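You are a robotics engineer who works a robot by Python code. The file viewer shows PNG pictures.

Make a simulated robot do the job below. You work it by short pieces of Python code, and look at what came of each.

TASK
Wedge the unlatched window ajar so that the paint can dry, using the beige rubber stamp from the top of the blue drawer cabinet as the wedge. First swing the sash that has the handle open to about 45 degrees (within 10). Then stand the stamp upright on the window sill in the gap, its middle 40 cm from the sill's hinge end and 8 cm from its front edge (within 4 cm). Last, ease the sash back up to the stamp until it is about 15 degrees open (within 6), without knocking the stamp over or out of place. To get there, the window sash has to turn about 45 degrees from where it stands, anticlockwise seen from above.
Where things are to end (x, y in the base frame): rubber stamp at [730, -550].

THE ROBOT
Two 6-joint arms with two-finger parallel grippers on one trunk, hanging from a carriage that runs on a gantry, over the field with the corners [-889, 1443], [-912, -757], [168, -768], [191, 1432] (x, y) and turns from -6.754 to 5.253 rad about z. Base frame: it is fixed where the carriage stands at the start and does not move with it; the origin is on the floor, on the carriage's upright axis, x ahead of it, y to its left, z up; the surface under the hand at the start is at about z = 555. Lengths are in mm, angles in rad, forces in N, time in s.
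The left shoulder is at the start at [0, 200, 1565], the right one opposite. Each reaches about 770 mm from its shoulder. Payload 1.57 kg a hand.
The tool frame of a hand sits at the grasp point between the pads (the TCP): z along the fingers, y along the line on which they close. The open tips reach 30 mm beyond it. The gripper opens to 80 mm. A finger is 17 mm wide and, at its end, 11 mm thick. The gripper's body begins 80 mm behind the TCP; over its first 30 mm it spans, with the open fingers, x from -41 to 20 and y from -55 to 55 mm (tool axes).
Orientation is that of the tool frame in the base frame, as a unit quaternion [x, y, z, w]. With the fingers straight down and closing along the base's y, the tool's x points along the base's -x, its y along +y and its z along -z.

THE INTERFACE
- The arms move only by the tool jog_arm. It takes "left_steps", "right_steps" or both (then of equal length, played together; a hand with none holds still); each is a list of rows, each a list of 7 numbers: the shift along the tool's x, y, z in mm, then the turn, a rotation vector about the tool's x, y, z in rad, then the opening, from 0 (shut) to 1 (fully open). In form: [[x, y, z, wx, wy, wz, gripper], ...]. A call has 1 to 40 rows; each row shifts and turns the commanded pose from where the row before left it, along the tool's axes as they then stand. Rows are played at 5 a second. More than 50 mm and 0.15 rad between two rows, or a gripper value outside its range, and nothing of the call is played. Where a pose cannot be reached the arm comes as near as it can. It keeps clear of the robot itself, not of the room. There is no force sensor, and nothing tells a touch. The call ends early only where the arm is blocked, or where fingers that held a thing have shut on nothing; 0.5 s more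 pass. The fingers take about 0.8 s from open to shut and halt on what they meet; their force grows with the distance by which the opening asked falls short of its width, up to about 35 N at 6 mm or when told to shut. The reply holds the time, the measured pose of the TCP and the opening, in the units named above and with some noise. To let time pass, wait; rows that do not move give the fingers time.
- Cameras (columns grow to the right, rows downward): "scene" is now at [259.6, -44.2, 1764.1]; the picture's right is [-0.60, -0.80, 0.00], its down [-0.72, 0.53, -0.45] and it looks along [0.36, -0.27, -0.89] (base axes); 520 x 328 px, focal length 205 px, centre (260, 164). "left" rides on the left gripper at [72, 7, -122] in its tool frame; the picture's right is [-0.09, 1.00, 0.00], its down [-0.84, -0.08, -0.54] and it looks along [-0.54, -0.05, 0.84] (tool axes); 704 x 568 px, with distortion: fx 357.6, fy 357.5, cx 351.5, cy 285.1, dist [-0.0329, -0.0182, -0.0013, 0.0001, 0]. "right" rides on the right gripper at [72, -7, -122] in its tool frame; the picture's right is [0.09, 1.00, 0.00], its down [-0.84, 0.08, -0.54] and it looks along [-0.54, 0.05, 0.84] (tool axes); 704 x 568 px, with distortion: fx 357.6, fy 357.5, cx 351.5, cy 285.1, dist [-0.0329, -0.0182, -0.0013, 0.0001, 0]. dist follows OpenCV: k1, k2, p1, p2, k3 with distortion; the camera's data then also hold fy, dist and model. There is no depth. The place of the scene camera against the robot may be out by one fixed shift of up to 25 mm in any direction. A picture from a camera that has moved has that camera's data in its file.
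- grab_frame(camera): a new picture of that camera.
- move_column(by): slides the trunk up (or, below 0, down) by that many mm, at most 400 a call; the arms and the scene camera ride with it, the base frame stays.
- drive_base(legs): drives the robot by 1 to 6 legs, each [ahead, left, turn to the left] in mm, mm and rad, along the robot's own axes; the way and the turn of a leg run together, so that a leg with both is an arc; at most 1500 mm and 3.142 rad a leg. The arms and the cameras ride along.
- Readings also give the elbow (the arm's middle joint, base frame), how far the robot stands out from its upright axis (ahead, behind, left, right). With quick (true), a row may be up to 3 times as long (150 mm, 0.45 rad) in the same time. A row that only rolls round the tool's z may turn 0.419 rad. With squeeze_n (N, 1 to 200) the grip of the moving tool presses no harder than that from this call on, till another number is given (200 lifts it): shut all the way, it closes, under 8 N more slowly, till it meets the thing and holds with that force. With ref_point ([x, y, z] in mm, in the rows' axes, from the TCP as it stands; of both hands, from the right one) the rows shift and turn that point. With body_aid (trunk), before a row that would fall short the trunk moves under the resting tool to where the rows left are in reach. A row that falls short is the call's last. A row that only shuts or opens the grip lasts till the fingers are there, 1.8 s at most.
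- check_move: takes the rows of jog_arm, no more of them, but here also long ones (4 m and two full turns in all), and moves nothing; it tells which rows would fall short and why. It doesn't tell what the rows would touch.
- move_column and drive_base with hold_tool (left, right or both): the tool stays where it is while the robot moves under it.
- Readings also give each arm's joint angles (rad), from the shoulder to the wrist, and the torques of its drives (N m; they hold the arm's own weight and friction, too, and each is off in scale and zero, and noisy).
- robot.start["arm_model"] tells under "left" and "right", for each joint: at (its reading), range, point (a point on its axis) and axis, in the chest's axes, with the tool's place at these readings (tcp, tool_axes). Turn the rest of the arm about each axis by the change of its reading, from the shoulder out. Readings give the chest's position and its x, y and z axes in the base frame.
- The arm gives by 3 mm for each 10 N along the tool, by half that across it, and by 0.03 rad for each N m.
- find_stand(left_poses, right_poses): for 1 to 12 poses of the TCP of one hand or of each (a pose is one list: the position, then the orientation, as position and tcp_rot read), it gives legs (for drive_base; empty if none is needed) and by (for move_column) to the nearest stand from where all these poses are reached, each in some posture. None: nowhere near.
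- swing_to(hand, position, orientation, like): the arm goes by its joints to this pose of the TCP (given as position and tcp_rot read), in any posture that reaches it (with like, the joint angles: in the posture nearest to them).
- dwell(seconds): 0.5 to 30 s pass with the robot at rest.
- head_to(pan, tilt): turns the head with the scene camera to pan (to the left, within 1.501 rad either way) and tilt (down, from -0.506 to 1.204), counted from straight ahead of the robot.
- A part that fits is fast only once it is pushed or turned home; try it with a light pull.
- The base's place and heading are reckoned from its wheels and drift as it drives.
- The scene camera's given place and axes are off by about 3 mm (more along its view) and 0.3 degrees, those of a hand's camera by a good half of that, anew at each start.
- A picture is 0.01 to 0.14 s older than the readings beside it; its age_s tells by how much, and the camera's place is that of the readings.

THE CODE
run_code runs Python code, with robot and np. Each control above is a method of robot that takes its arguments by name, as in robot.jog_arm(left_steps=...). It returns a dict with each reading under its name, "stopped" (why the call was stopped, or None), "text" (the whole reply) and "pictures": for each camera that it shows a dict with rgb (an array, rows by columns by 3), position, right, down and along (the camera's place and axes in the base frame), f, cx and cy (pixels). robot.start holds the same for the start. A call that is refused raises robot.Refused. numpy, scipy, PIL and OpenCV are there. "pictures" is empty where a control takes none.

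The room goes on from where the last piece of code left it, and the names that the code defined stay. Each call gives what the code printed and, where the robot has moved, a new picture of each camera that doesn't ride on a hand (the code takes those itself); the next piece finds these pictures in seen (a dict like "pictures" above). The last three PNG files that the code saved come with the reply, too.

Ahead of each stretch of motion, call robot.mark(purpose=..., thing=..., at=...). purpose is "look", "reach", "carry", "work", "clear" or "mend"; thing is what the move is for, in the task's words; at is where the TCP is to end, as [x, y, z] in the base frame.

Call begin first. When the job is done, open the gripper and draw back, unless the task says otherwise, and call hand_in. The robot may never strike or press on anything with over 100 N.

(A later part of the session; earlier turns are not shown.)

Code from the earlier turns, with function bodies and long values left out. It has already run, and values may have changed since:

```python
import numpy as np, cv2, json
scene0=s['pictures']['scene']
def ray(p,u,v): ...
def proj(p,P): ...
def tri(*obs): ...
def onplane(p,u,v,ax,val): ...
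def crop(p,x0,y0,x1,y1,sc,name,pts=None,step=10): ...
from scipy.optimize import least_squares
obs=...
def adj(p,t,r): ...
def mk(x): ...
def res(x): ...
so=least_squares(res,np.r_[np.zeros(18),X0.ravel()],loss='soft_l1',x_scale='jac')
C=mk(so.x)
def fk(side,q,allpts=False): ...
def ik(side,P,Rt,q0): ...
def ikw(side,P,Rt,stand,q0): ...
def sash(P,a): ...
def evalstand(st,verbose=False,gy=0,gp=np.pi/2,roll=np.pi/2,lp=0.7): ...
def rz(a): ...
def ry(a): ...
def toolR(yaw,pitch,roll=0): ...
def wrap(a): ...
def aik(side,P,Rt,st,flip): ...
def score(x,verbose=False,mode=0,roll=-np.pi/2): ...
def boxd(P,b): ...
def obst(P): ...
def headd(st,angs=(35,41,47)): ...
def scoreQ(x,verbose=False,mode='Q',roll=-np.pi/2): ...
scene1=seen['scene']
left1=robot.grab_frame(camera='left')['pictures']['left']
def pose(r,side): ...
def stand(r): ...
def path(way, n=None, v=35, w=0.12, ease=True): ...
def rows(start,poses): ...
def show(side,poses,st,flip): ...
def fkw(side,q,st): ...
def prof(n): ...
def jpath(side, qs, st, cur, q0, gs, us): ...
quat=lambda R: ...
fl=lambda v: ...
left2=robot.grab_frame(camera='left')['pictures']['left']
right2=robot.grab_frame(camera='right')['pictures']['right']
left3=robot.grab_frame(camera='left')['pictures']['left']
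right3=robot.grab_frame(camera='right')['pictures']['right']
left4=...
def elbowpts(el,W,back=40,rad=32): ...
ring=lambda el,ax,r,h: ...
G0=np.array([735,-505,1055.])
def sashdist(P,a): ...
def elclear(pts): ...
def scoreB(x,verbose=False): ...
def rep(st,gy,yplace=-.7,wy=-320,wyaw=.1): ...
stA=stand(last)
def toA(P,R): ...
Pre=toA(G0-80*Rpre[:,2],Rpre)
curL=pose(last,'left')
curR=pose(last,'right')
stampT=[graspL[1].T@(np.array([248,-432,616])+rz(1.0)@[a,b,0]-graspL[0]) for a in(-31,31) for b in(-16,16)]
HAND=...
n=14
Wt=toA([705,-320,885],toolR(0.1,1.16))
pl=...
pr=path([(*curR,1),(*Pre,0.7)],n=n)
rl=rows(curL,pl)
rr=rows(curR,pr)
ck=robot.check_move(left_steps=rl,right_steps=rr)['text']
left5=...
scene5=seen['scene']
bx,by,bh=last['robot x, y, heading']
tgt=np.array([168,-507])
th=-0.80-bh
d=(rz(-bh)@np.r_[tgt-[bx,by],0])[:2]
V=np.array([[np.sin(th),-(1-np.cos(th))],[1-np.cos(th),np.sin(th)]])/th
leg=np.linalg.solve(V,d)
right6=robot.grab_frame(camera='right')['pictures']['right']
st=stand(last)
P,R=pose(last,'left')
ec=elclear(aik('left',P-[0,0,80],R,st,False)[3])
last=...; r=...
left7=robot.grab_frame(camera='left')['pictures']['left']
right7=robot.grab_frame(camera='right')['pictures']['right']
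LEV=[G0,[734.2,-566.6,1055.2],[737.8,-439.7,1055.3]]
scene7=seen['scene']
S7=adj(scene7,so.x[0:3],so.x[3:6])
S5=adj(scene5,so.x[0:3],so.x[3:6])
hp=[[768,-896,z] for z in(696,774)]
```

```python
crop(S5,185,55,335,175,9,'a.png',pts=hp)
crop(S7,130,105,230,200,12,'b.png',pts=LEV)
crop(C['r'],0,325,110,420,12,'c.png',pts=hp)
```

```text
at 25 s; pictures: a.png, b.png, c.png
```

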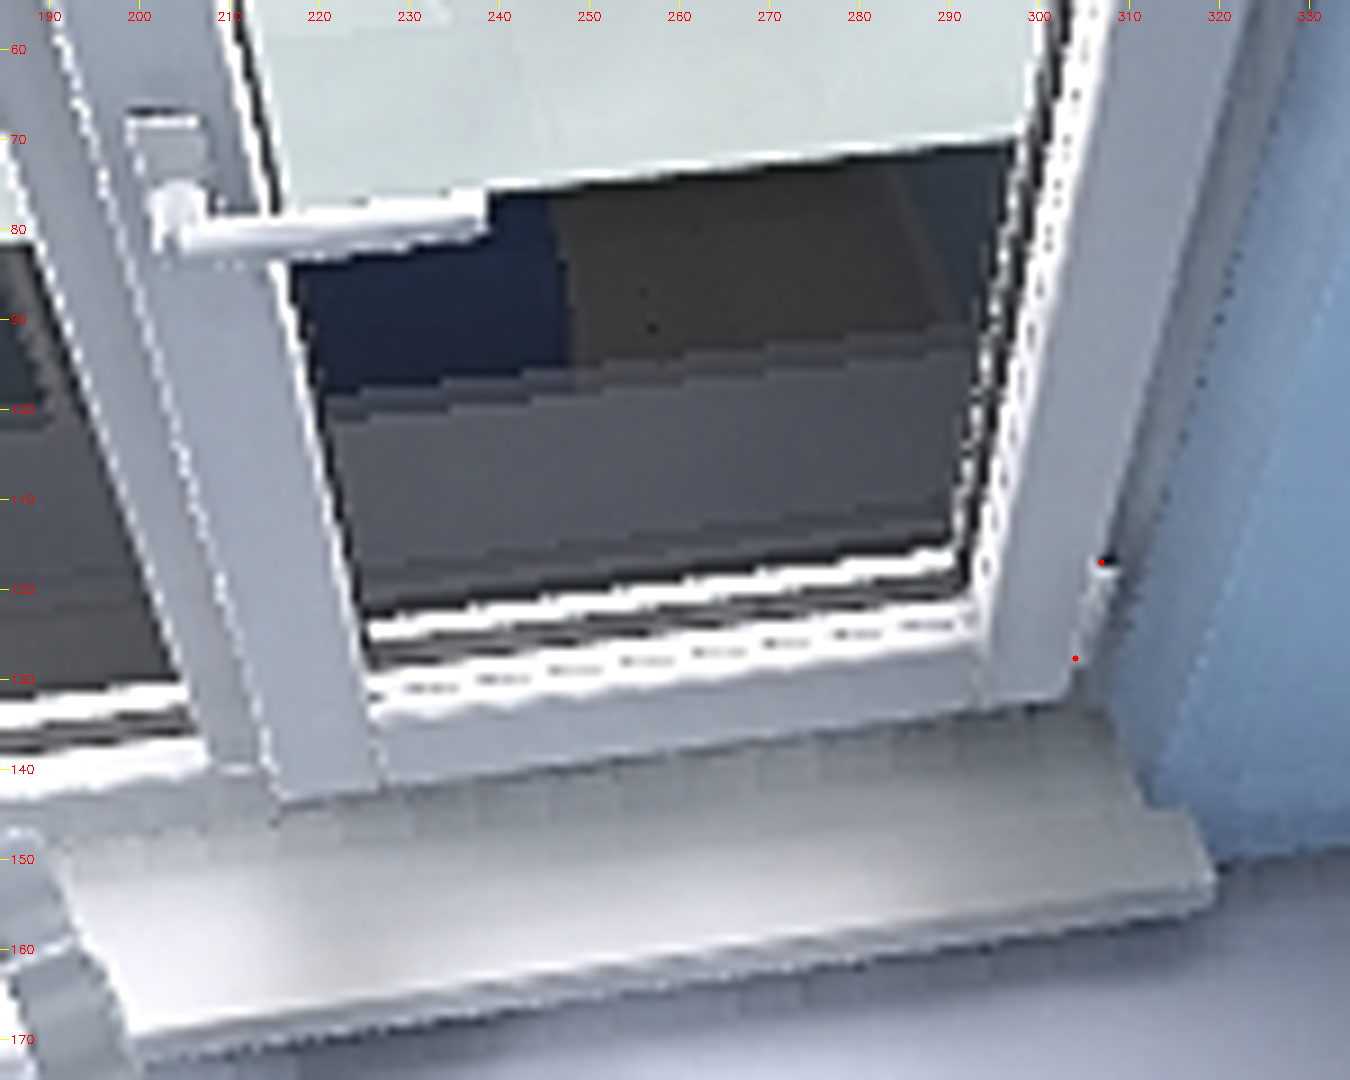

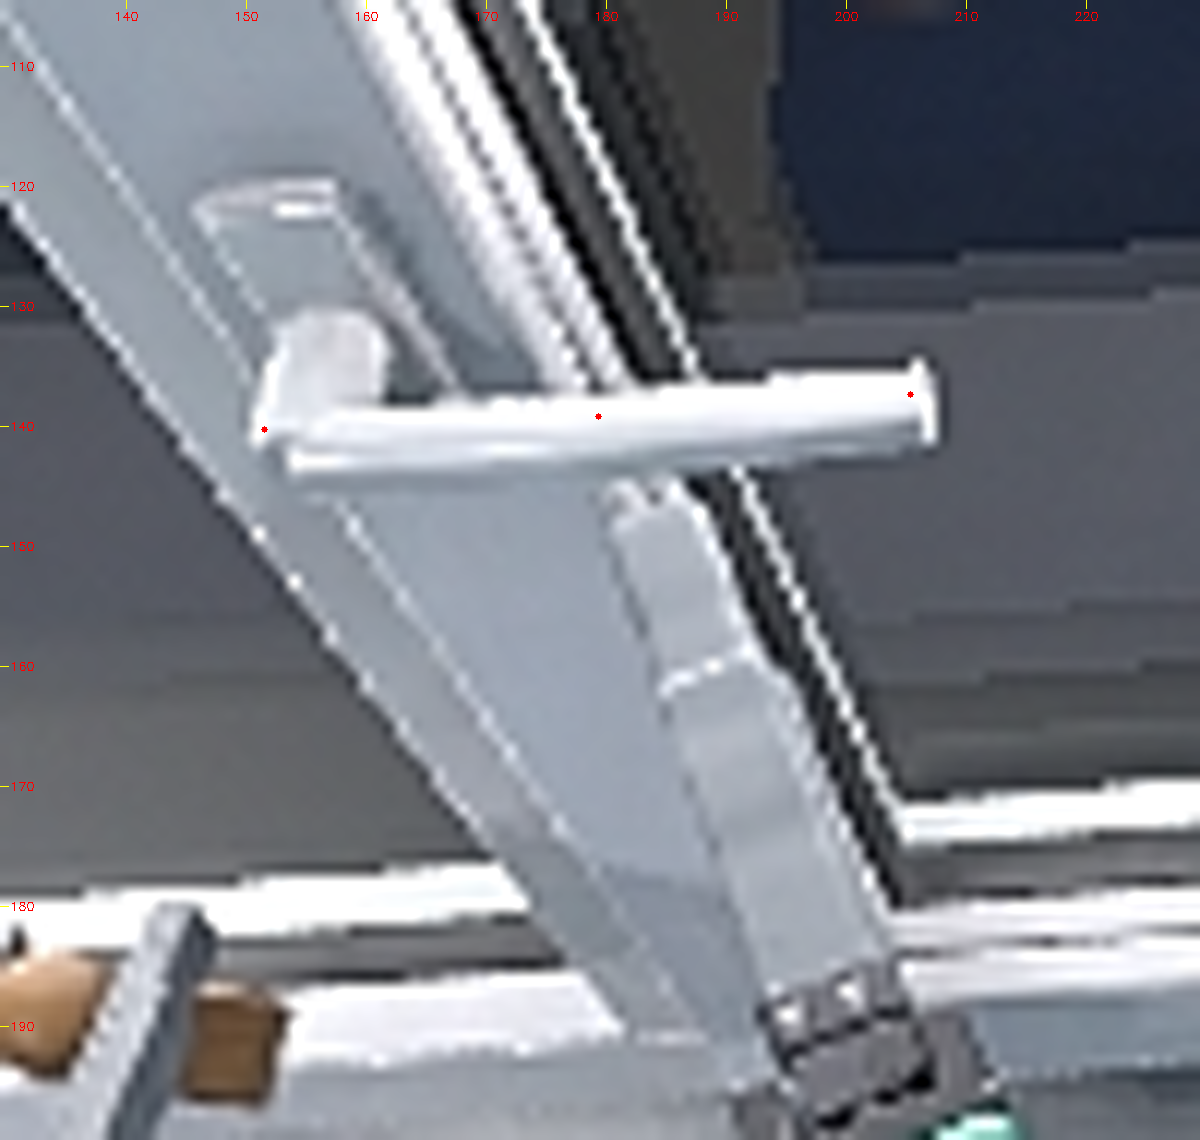

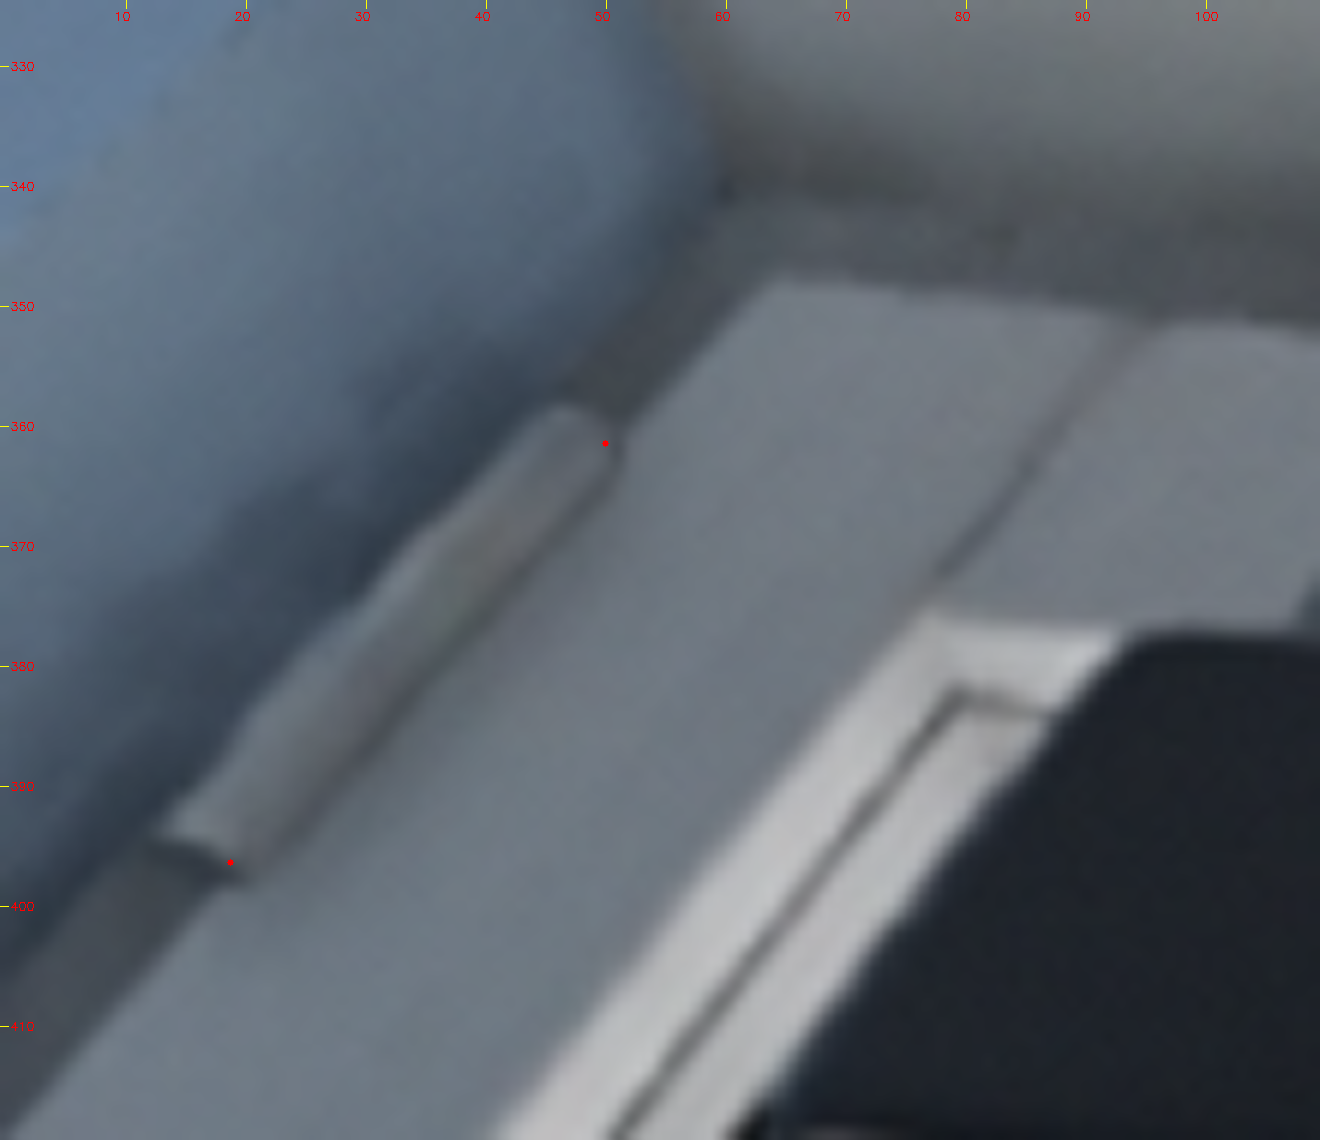

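```python
CAM={'s':(scene0,'S',0),'r':(right0,'R',0),'l':(left0,'L',0),'s1':(scene1,'S',1),'l1':(left1,'L',1),'l2':(left2,'L',1),'r2':(right2,'R',1),'l3':(left3,'L',1),'r3':(right3,'R',1),'l4':(left4,'L',1),'l5':(left5,'L',1),'s5':(scene5,'S',1),'r6':(right6,'R',2),'r7':(right7,'R',2),'s7':(scene7,'S',2)}
OB={k:dict(v) for k,v in obs.items()}
OB['sillcorner'].update(l2=(171,175),l4=(153,313),s5=(319.5,152.5),s7=(327.3,216.3),s1=(310,174.7))
OB['notch'].update(l2=(198.8,184.3),l4=(186.3,315.3),s5=(311.7,144.5),s7=(318.2,203.7),s1=(303.7,168))
OB['sashfree'].update(l2=(429,165),l3=(442,284.5),r3=(645,228),l1=(677,259),s5=(215.2,143.7),s1=(223,168),l5=(189.5,28))
OB['sashhinge'].update(l2=(230.7,206.3),l4=(222.5,333.6),s5=(302.3,132.2),s7=(306,187),s1=(295.5,158.5))
OB['inner1'].update(s5=(225.5,134.8),l2=(402,197),l5=(152,77))
OB['inner2'].update(s5=(294.3,125.3),s7=(294.2,181.2))
OB['cab1'].update(l1=(373.5,220),l3=(190.5,215.5))
OB['cab2']={'r':(384.5,133),'l1':(513,45),'l3':(460.5,159.5)}
OB['seam2']={'r':(367.5,131.5),'l1':(500.5,60),'l3':(435,163),'l4':(450.5,213)}
OB['seam1']={'r':(185,111.5),'l1':(382.3,209.3),'l3':(206.5,212),'l4':(180,259)}
OB['spot'].update(l1=(396,148),s1=(254.7,237.8))
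OB['knob'].update(l1=(407,17.5),l3=(350.2,177.5),s1=(233.9,256.2))
OB['sock1'].update(l2=(547,126));OB['sock2'].update(l2=(665,104));OB['back'].update(l2=(501,105.5))
OB['fixc'].update(s5=(207.3,140),s7=(181.7,190.6),l5=(221,38.5),r3=(622,239.5))
OB['htop']={'r':(16.3,395.7),'l2':(229.7,252.3),'s5':(307.2,117.7),'s7':(312.7,174.3),'s1':(299.2,148),'s':(321.6,106.5)}
OB['hbot']={'r':(47.8,360.5),'l2':(229.5,220.8),'l4':(221.3,351.5)}
OB['tip']={'s':(292.5,100),'s1':(243.7,126),'s5':(238.5,78),'s7':(206.7,138),'l2':(366.5,368.5),'r2':(628.5,138),'r3':(460,115),'r6':(529.5,127.5),'r7':(349,106),'l5':(113,324.5)}
NM=list(OB)
X0=np.array([tri(*[(CAM[c][0],*uv) for c,uv in OB[n].items()])[0] for n in NM])
HD=[0,-.881,-.794];CT=[np.array([0,0,0.]),np.array([-160,-358,0.]),np.array([167,-509,0.])]
def fixcam(p,kind,stn,x,e=np.zeros(6)):
    i='SRL'.index(kind);Rc=np.array([p['right'],p['down'],p['along']]).T
    t=Rc@x[6*i:6*i+3]+e[:3];w=Rc@x[6*i+3:6*i+6]+e[3:]
    if kind=='S': t=t+x[18:21]+rz(HD[stn])@x[21:24]
    q=adj(p,t,w)
    if kind=='S': q['cx']=p['cx']-.5;q['cy']=p['cy']-.5
    if stn<2:
        d=x[24+3*stn:27+3*stn];q=adj(q,rz(d[2])@(q['position']-CT[stn])+CT[stn]+[d[0],d[1],0]-q['position'],[0,0,d[2]])
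    return q
NC=len(CAM);NP=30+6*NC
SIG=np.r_[[3,3,5,.005,.005,.005],[2,2,3,.003,.003,.003]*2,[12]*6,[6,6,.008]*2,[.8,.8,.6,.0015,.0015,.0015]*NC]
def res2(x):
    Cs={c:fixcam(*CAM[c],x,x[30+6*i:36+6*i]) for i,c in enumerate(CAM)};X=x[NP:].reshape(-1,3);r=[]
    for c in CAM:
        ii=[i for i,n in enumerate(NM) if c in OB[n]]
        r.append(((proj(Cs[c],X[ii])-np.array([OB[NM[i]][c] for i in ii]))/0.6).ravel())
    return np.r_[np.concatenate(r),x[:NP]/SIG]
b2=least_squares(res2,np.r_[np.zeros(NP),X0.ravel()],loss='soft_l1',x_scale='jac',max_nfev=25)
np.set_printoptions(suppress=True,linewidth=150)
print(b2.cost,b2.x[:30].round(4).reshape(-1,6))
P2=dict(zip(NM,b2.x[NP:].reshape(-1,3)))
sd=np.sqrt(np.diag(np.linalg.inv(b2.jac.T@b2.jac)))[NP:].reshape(-1,3)
for n,s_ in zip(NM,sd): print(n,P2[n].round(1),s_.round(1))
```

```text
38.00214498159072 [[-0.2426 -1.5922  2.0537  0.0043  0.0013  0.0039]
 [-0.387  -0.9474 -0.2776  0.0026  0.0005 -0.0034]
 [ 0.6195  1.3204  0.0641 -0.0034 -0.0008  0.0002]
 [12.3309 -1.8969 -4.6156  0.7049  1.6982 -4.6156]
 [-1.7775  0.9387  0.0024 -1.5938  0.595  -0.001 ]]
sillcorner [ 647.6 -960.4  618.1] [3.1 3.  2.4]
notch [ 705.8 -935.2  621. ] [2.9 2.8 2.3]
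sashfree [ 776.4 -418.   659.1] [2.5 1.9 1.7]
sashhinge [ 768.8 -893.4  660.9] [3.1 2.8 2.4]
inner1 [ 776.5 -479.5  717.2] [3.4 2.  2.1]
inner2 [ 773.1 -835.8  717.3] [4.2 3.5 3.8]
spot [ 330.2 -547.   620.7] [2.3 2.3 5.5]
cab1 [ 367.5 -648.6  619.3] [2.2 2.2 1.7]
knob [ 247.6 -432.4  679.4] [2.2 2.2 1.6]
paint [642.8 149.3 661.9] [3.4 2.8 2.6]
fixc [ 800.9 -380.1  667.1] [2.6 1.9 1.8]
fixc2 [ 825.5 -376.1  670.8] [3.  2.1 2.3]
back [ 382.7 -330.7  819.9] [2.4 2.1 1.8]
clamp1 [ 423.5 -273.1  792.9] [3.  2.8 4.6]
clamp2 [ 423.1 -246.5  792.5] [2.9 2.9 4.3]
sock1 [ 363.5 -303.3  859.1] [2.4 2.2 1.7]
sock2 [ 364.4 -218.1  858.9] [2.6 2.4 1.7]
plat [717.2  62.2 653.1] [4.4 4.1 4.2]
cab2 [ 370.4 -370.5  619. ] [2.3 2.1 1.7]
seam2 [ 370.7 -391.5  617.8] [2.2 2.  1.6]
seam1 [ 367.  -627.9  619.5] [2.2 2.1 1.5]
htop [ 762.2 -892.7  778.3] [3.3 3.  2.4]
hbot [ 765.  -894.7  698.6] [3.6 3.2 2.3]
tip [ 731.7 -569.2 1057.8] [2.1 1.8 1.3]
at 25 s; pictures: none, as the robot has not moved
```

```python
H=np.array([765,-893.5,0.]);G0=np.array([733,-507,1057.]);stB=stand(last)
Rg=toolR(0.31,np.pi/2,-np.pi/2);Pg=G0-4*Rg[:,2]
curR=pose(last,'right');pr=path([(*curR,.69),(Pg,Rg,.5)],n=5)
show('right',pr,stB,True)
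arc=[(sash(Pg,a),rz(np.radians(a))@Rg,0) for a in np.linspace(3,45,15)]
ck=robot.check_move(right_steps=rows(curR,pr+arc))['text'];print(ck)
if 'every row' in ck:
    robot.mark(purpose='reach',thing='window sash handle',at=fl(Pg))
    r=robot.jog_arm(right_steps=rows(curR,pr)+[[0,0,0,0,0,0,0]],squeeze_n=30);print(r['text']);last=r
    right8=robot.grab_frame(camera='right')['pictures']['right']
    crop(right8,0,0,704,568,2,'b.png',pts=[G0],step=40)
```

```text
[ 672. -532. 1046.] [-0.89  0.61  1.16 -1.95  0.26  0.42] m 0.91 sl 55 el [ 225. -629. 1008.] 371
[ 687. -526. 1049.] [-0.91  0.68  1.08 -2.02  0.25  0.48] m 0.85 sl 45 el [ 239. -625. 1021.] 369
[ 707. -517. 1053.] [-0.92  0.77  0.94 -2.05  0.22  0.5 ] m 0.81 sl 31 el [ 258. -619. 1043.] 370
[ 722. -511. 1056.] [-0.94  0.86  0.81 -2.01  0.19  0.45] m 0.77 sl 20 el [ 273. -613. 1064.] 374
[ 729. -508. 1057.] [-0.94  0.91  0.73 -1.93  0.18  0.37] m 0.69 sl 15 el [ 281. -611. 1076.] 378
every row is in reach
t: 27.4
left_position: [707.1, -322.6, 888.6]
left_tcp_rot: [-0.042, 0.835, 0.03, 0.548]
left_gripper_width: 30.5
left_joint angles: [0.925, -0.239, 0.0, 2.138, 0.033, -0.74, -0.038]
left_joint torques: [-0.06, 3.07, 0.01, 4.79, -0.03, 0.96, 0.06]
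left_elbow: [267.7, -373.0, 933.5]
right_position: [729.4, -509.7, 1058.1]
right_tcp_rot: [-0.57, 0.418, -0.417, 0.571]
right_gripper_width: 16.8
right_joint angles: [-0.939, 0.906, 0.0, 0.733, -1.951, 0.182, 0.387]
right_joint torques: [-0.19, 15.88, 0.25, 5.42, 0.15, -0.38, -0.02]
right_elbow: [278.7, -612.9, 1077.4]
right joints allow a turn about the tool's z of: [2.618, -3.316]
trunk travel left (down, up): [-235.0, 401.0]
robot x, y, heading: [167.6, -511.4, -0.794]
stands out: [420.0, 94.0, 557.0, 289.0]
chest position: [167.0, -508.8, 1236.1]
chest axes: [[0.6991, -0.715, 0.0], [0.715, 0.6991, 0.0], [0.0001, 0.0, 1.0]]
head pan, tilt: [0.7, 1.0]
at 27 s; pictures: scene, b.png
```

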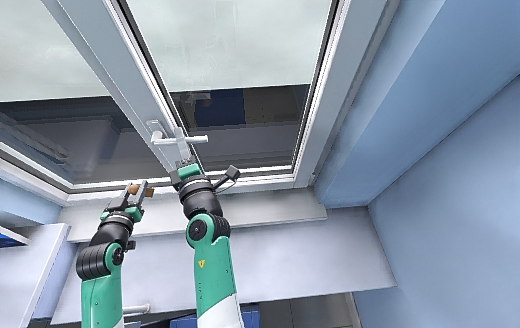

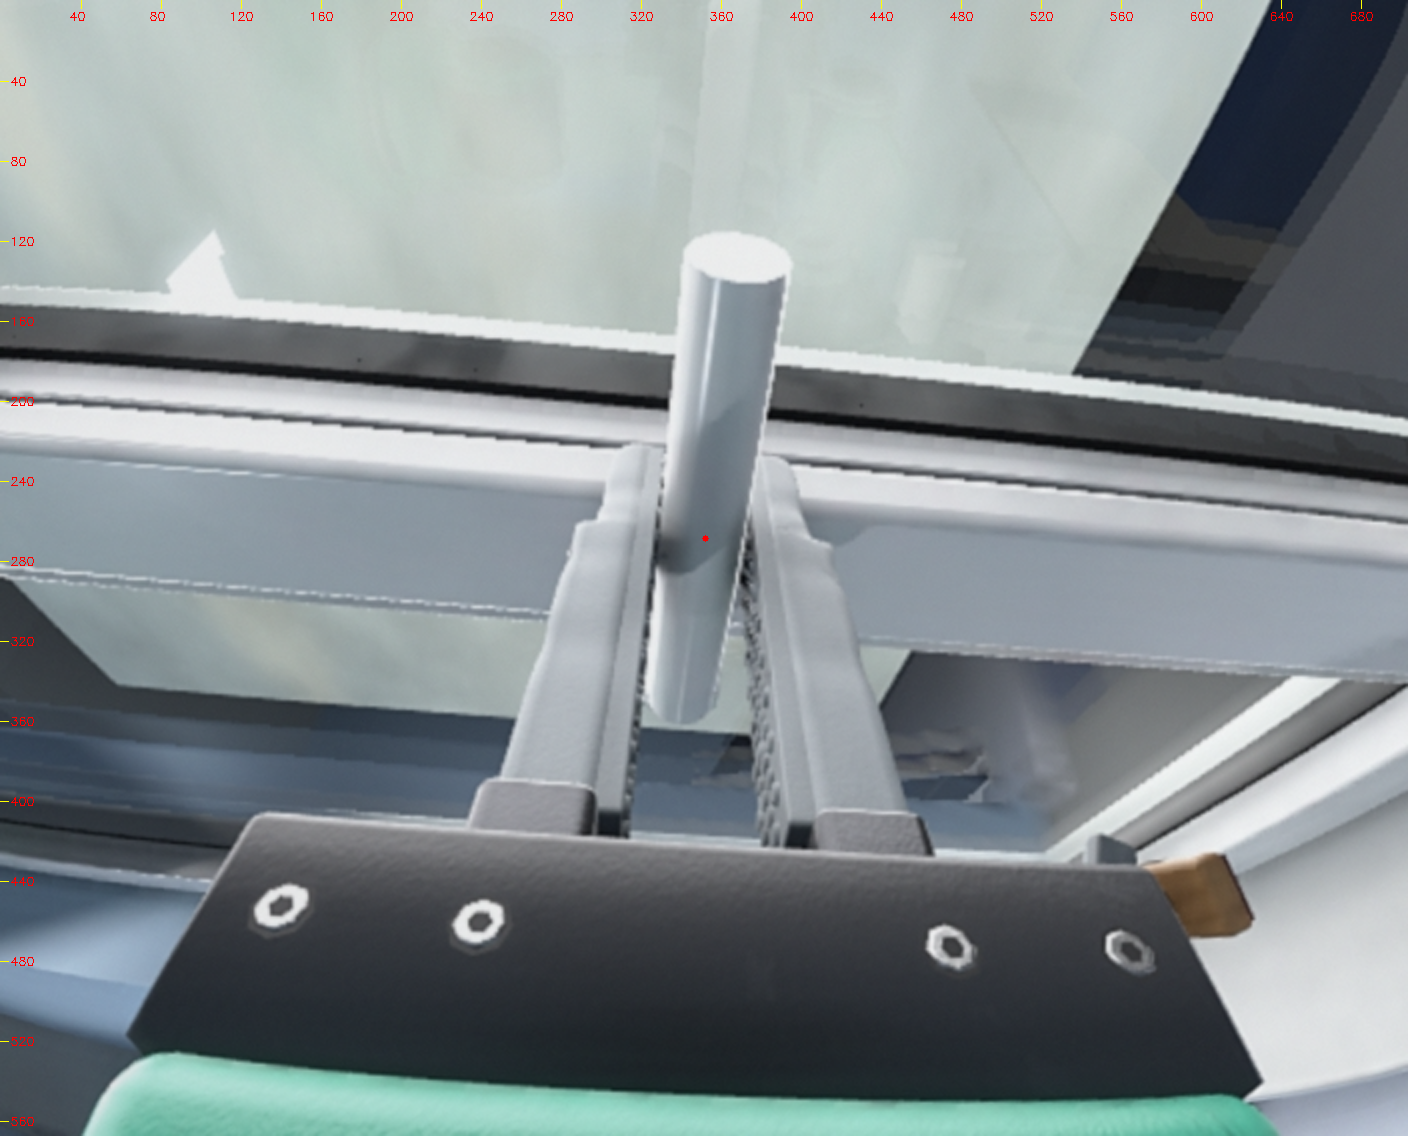

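```python
graspR=pose(last,'right');scene8=seen['scene']
def enh(p,x0,y0,x1,y1,sc,name,pts):
    im=p['rgb'][y0:y1,x0:x1].astype(np.float32);im=cv2.GaussianBlur(im,(0,0),0.9);d=im-cv2.GaussianBlur(im,(0,0),14)
    q=dict(p);full=p['rgb'].copy();full[y0:y1,x0:x1]=np.clip(128+d*22,0,255).astype(np.uint8);q['rgb']=full
    crop(q,x0,y0,x1,y1,sc,name,pts=pts,step=20)
mir=lambda P:[2*815-P[0],P[1],P[2]]
hp=[np.array(scene1['position'])+k*np.array(scene1['right']) for k in(-100,0,100)]
enh(right2,170,0,450,125,5,'a.png',[mir(p) for p in hp])
enh(right3,170,0,440,125,5,'b.png',[mir(p-[0,0,250]) for p in hp])
```

```text
at 27 s; pictures: a.png, b.png
```

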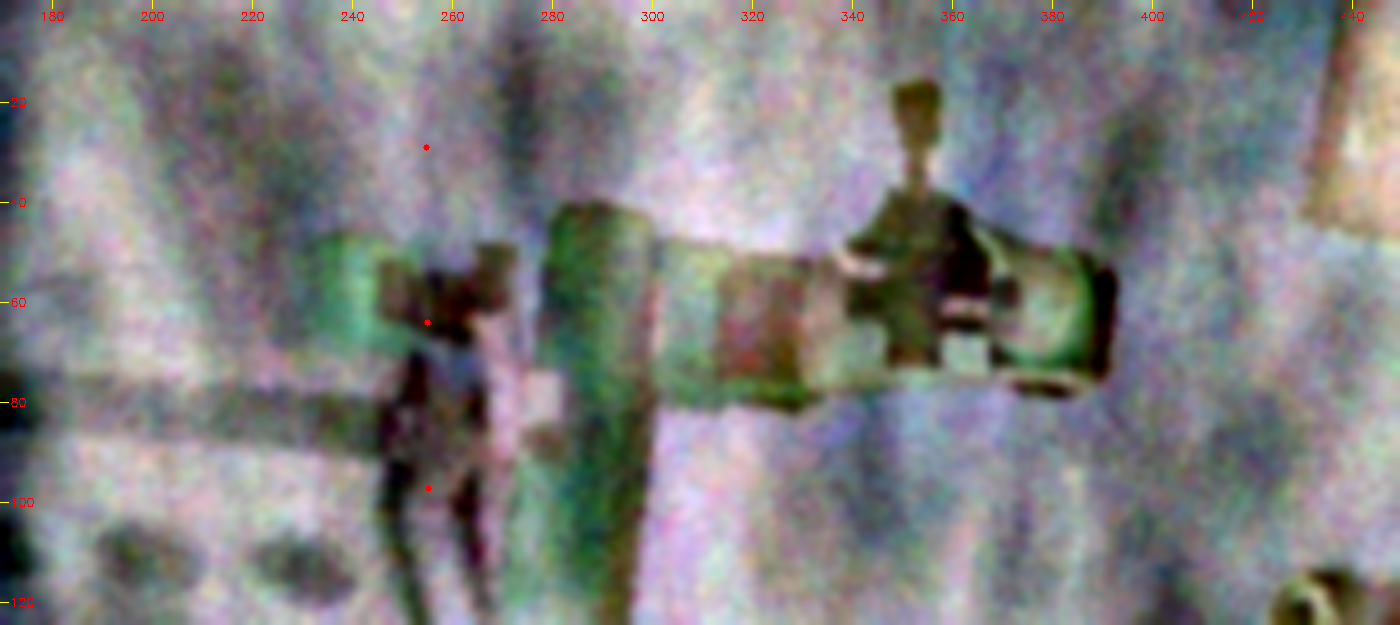

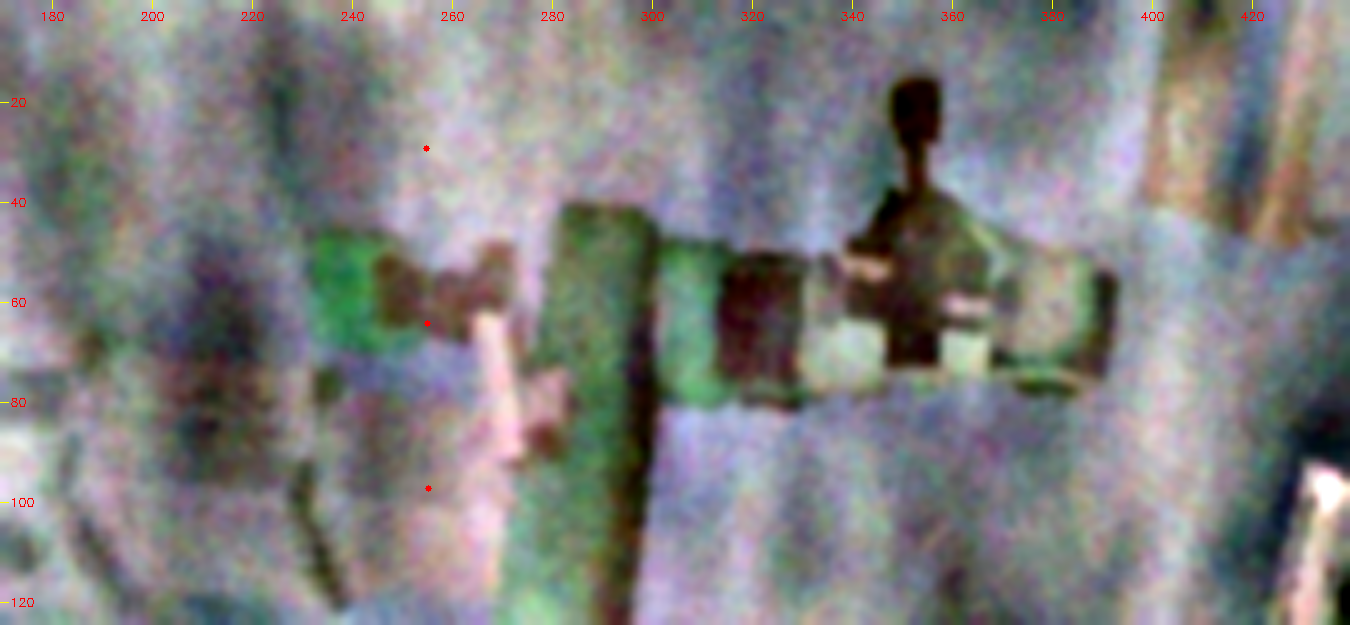

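```python
def armarc(a): return (sash(graspR[0],a),rz(np.radians(a))@graspR[1],0)
n=18;t=np.arange(1,n+1)/n;angs=45*(0.5-0.5*np.cos(np.pi*t))
pr=[armarc(a) for a in angs];rr=rows(graspR,pr)
ck=robot.check_move(right_steps=rr)['text'];print(ck)
if 'every row' in ck:
    robot.mark(purpose='work',thing='window sash',at=fl(pr[-1][0]))
    r=robot.jog_arm(right_steps=rr);print(r['text']);last=r;print(pr[-1][0])
    right9=robot.grab_frame(camera='right')['pictures']['right'];left9=robot.grab_frame(camera='left')['pictures']['left'];scene9=robot.grab_frame(camera='scene')['pictures']['scene']
    S9=fixcam(scene9,'S',2,b2.x)
    crop(right9,0,0,704,568,2,'b.png',step=40);crop(left9,0,0,704,568,2,'c.png',step=40)
    crop(S9,0,0,520,328,3,'a.png',pts=[sash(P2[k],45) for k in('sashfree','inner1','tip')]+[[730,-550,619]],step=40)
```

```text
every row is in reach
t: 31.4
left_position: [708.8, -324.7, 889.2]
left_tcp_rot: [-0.043, 0.835, 0.03, 0.548]
left_gripper_width: 30.5
left_joint angles: [0.925, -0.239, 0.0, 2.138, 0.033, -0.74, -0.038]
left_joint torques: [-0.22, 3.12, 0.0, 4.59, -0.09, 0.97, 0.09]
left_elbow: [267.7, -373.0, 933.5]
right_position: [470.1, -648.6, 1057.4]
right_tcp_rot: [0.688, -0.167, 0.165, -0.686]
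right_gripper_width: 16.7
right_joint angles: [-0.271, 0.485, 0.0, 1.546, -1.55, 1.616, 0.461]
right_joint torques: [-0.82, 10.15, 0.18, 3.99, 0.8, 0.79, 0.07]
right_elbow: [171.3, -733.7, 982.7]
right joints allow a turn about the tool's z of: [2.443, -3.316]
trunk travel left (down, up): [-235.0, 401.0]
robot x, y, heading: [167.6, -511.4, -0.794]
stands out: [447.0, 94.0, 557.0, 277.0]
chest position: [166.5, -510.3, 1237.2]
chest axes: [[0.6991, -0.715, 0.0008], [0.715, 0.6991, 0.0002], [-0.0006, 0.0004, 1.0]]
head pan, tilt: [0.7, 1.0]
[ 468.43941597 -647.28541879 1058.1       ]
at 31 s; pictures: scene, b.png, c.png, a.png
```

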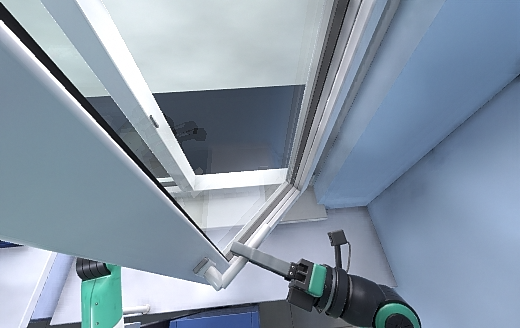

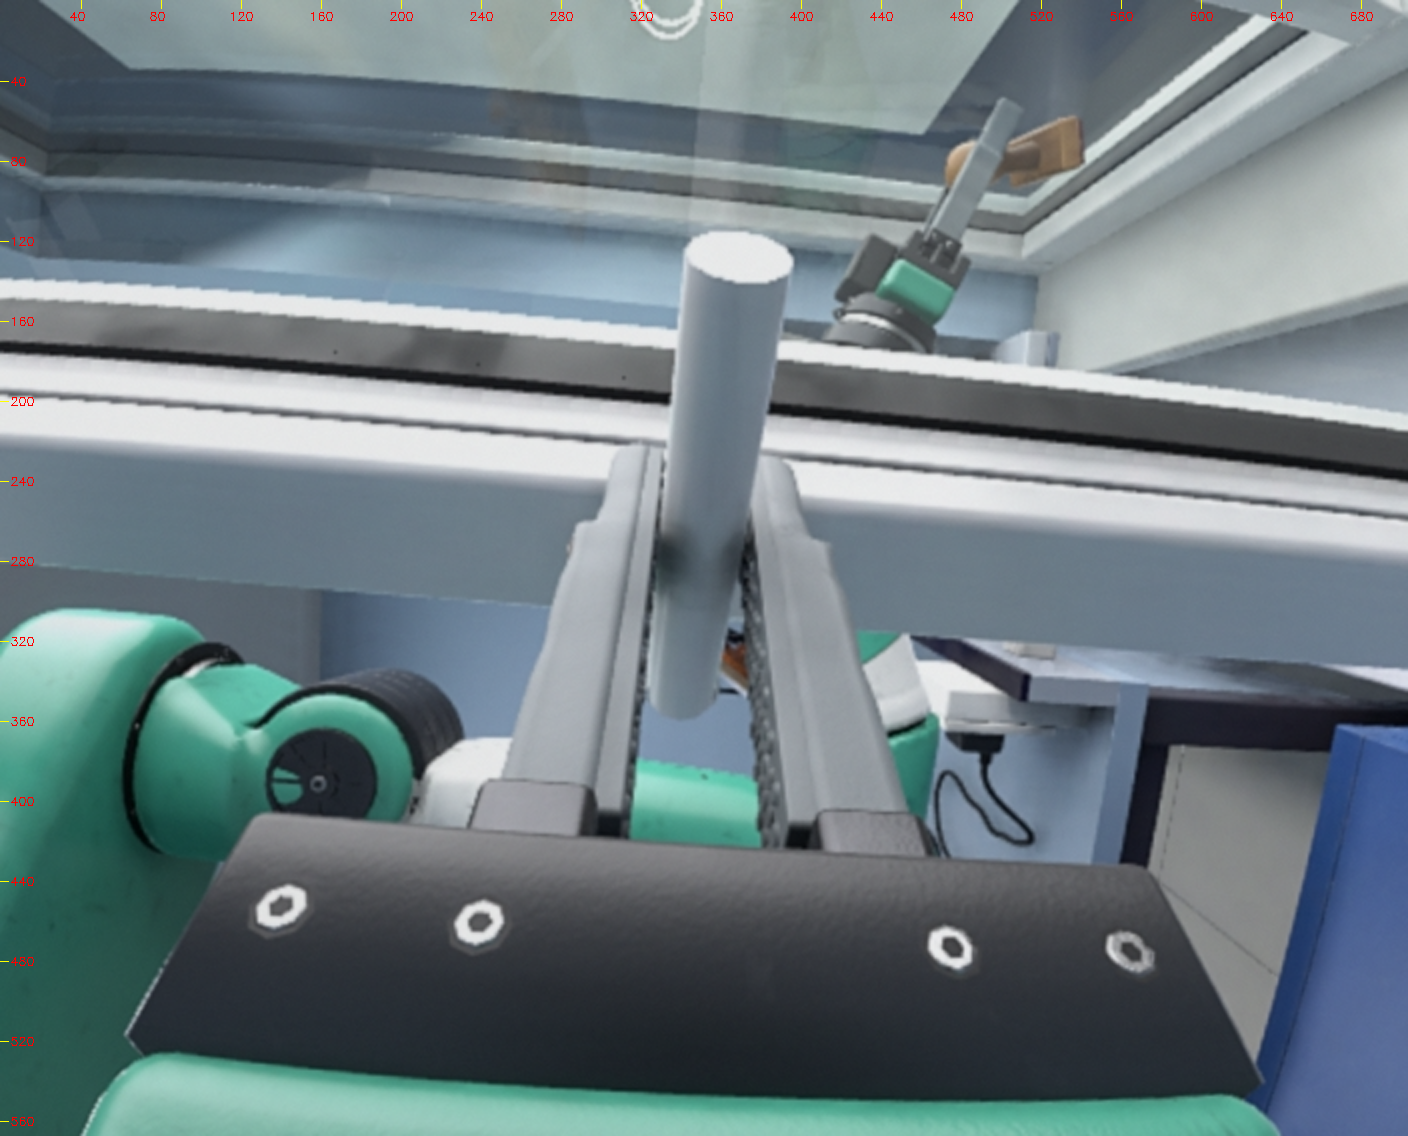

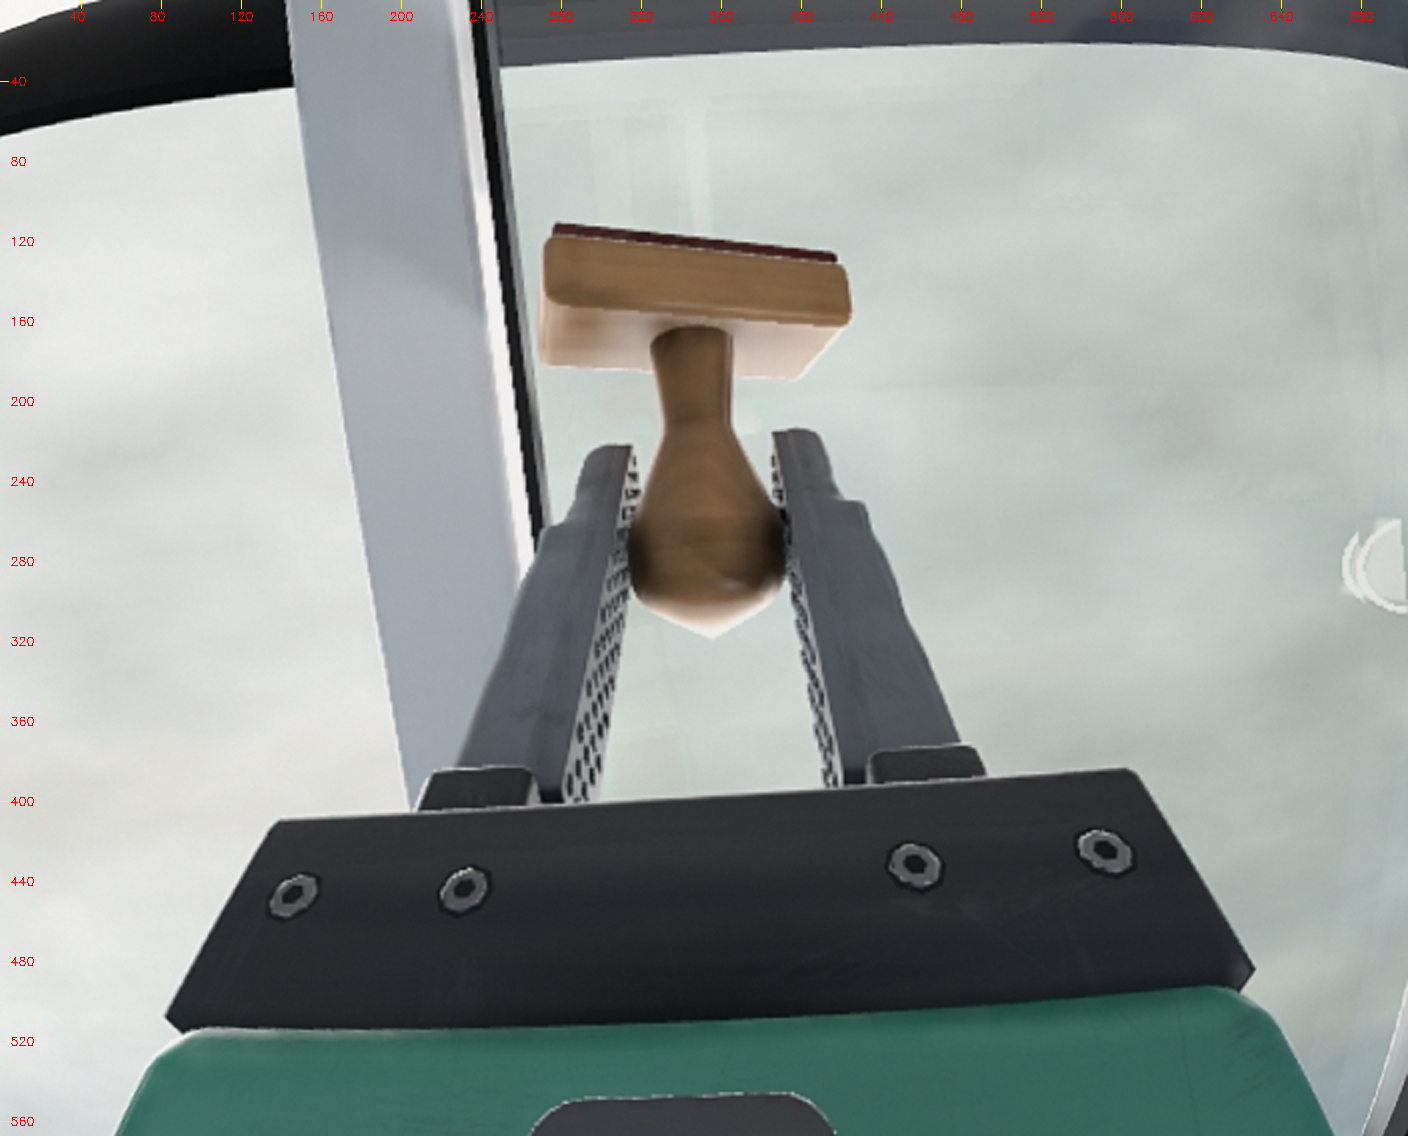

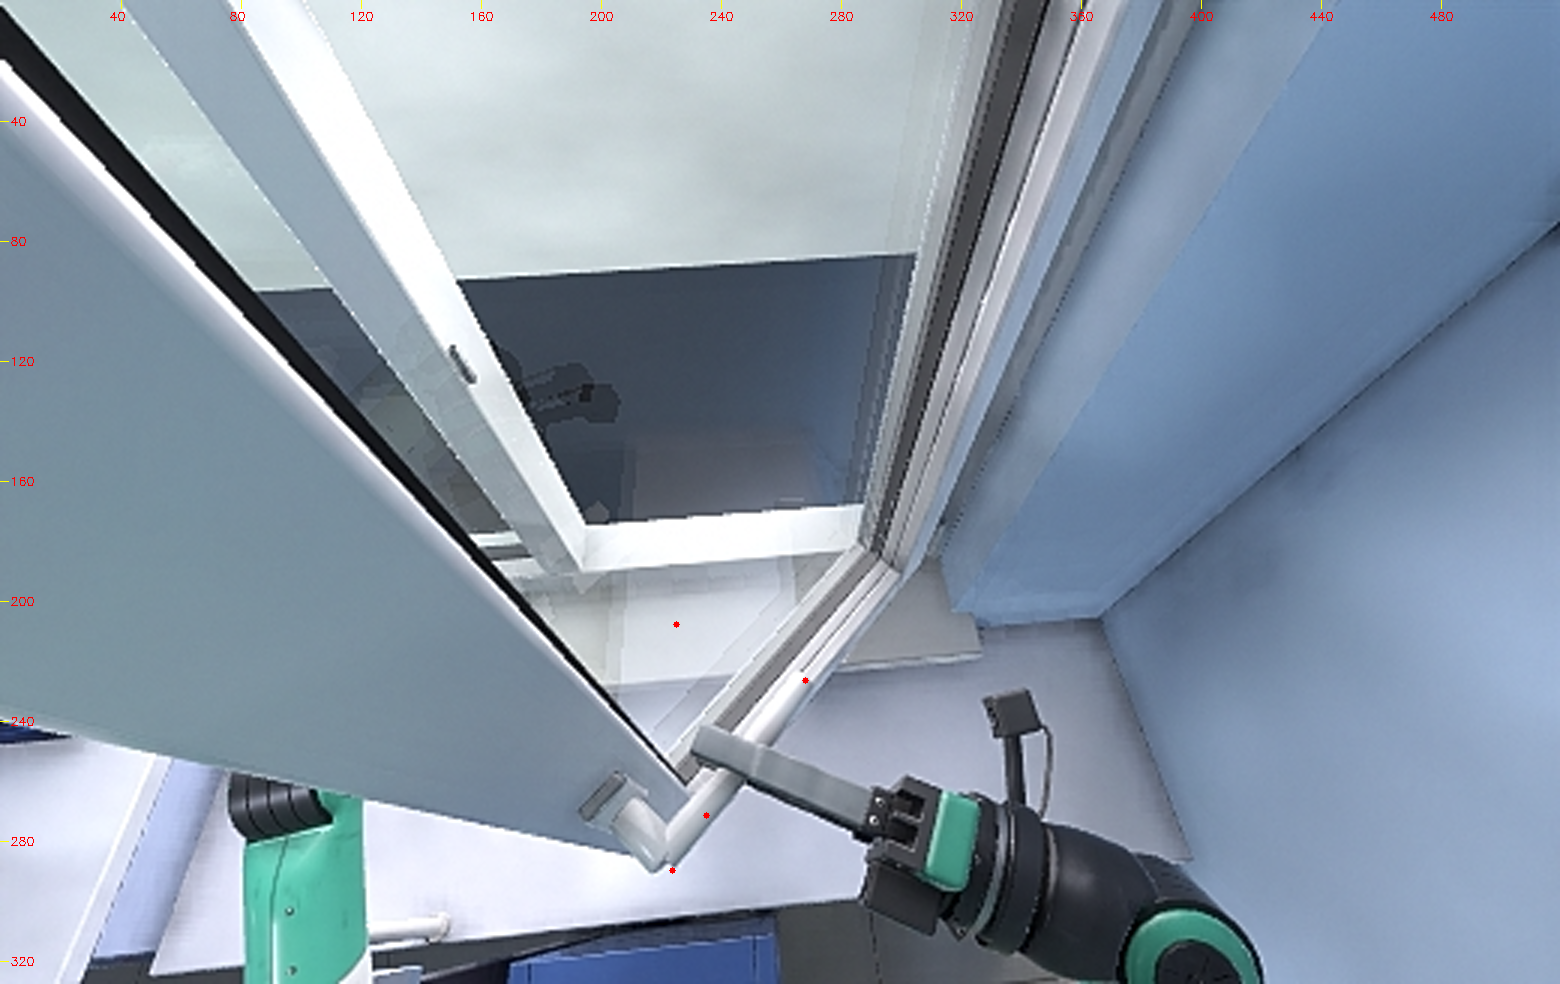

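```python
def sashang(r):
    P=np.array(r['right_position'])-H;Q=graspR[0]-H;return np.degrees(np.arctan2(P[1],P[0])-np.arctan2(Q[1],Q[0]))
a9=sashang(last);print(a9)
crop(S9,170,150,330,290,9,'a.png')
q=dict(S9);im=S9['rgb'].astype(np.float32);q['rgb']=np.clip((im-150)*3,0,255).astype(np.uint8);crop(q,170,150,330,290,9,'b.png')
print('frame',onplane(S9,194,190.5,2,667),onplane(S9,195,174.5,2,667),onplane(S9,280,182.5,2,667),onplane(S9,280,168,2,667))
for uv in[(218,243),(250,212),(280,184)]: print(uv,[sash(onplane(S9,*uv,2,z),-a9).round() for z in(671,717)])
```

```text
44.99262947153268
frame [ 797.5 -430.7  667. ] [ 873.7 -429.5  667. ] [ 798.4 -787.7  667. ] [ 869.3 -798.8  667. ]
(218, 243) [array([ 890., -507.,  671.]), array([ 877., -505.,  717.])]
(250, 212) [array([ 877., -664.,  671.]), array([ 864., -653.,  717.])]
(280, 184) [array([ 858., -835.,  671.]), array([ 847., -813.,  717.])]
at 31 s; pictures: a.png, b.png
```

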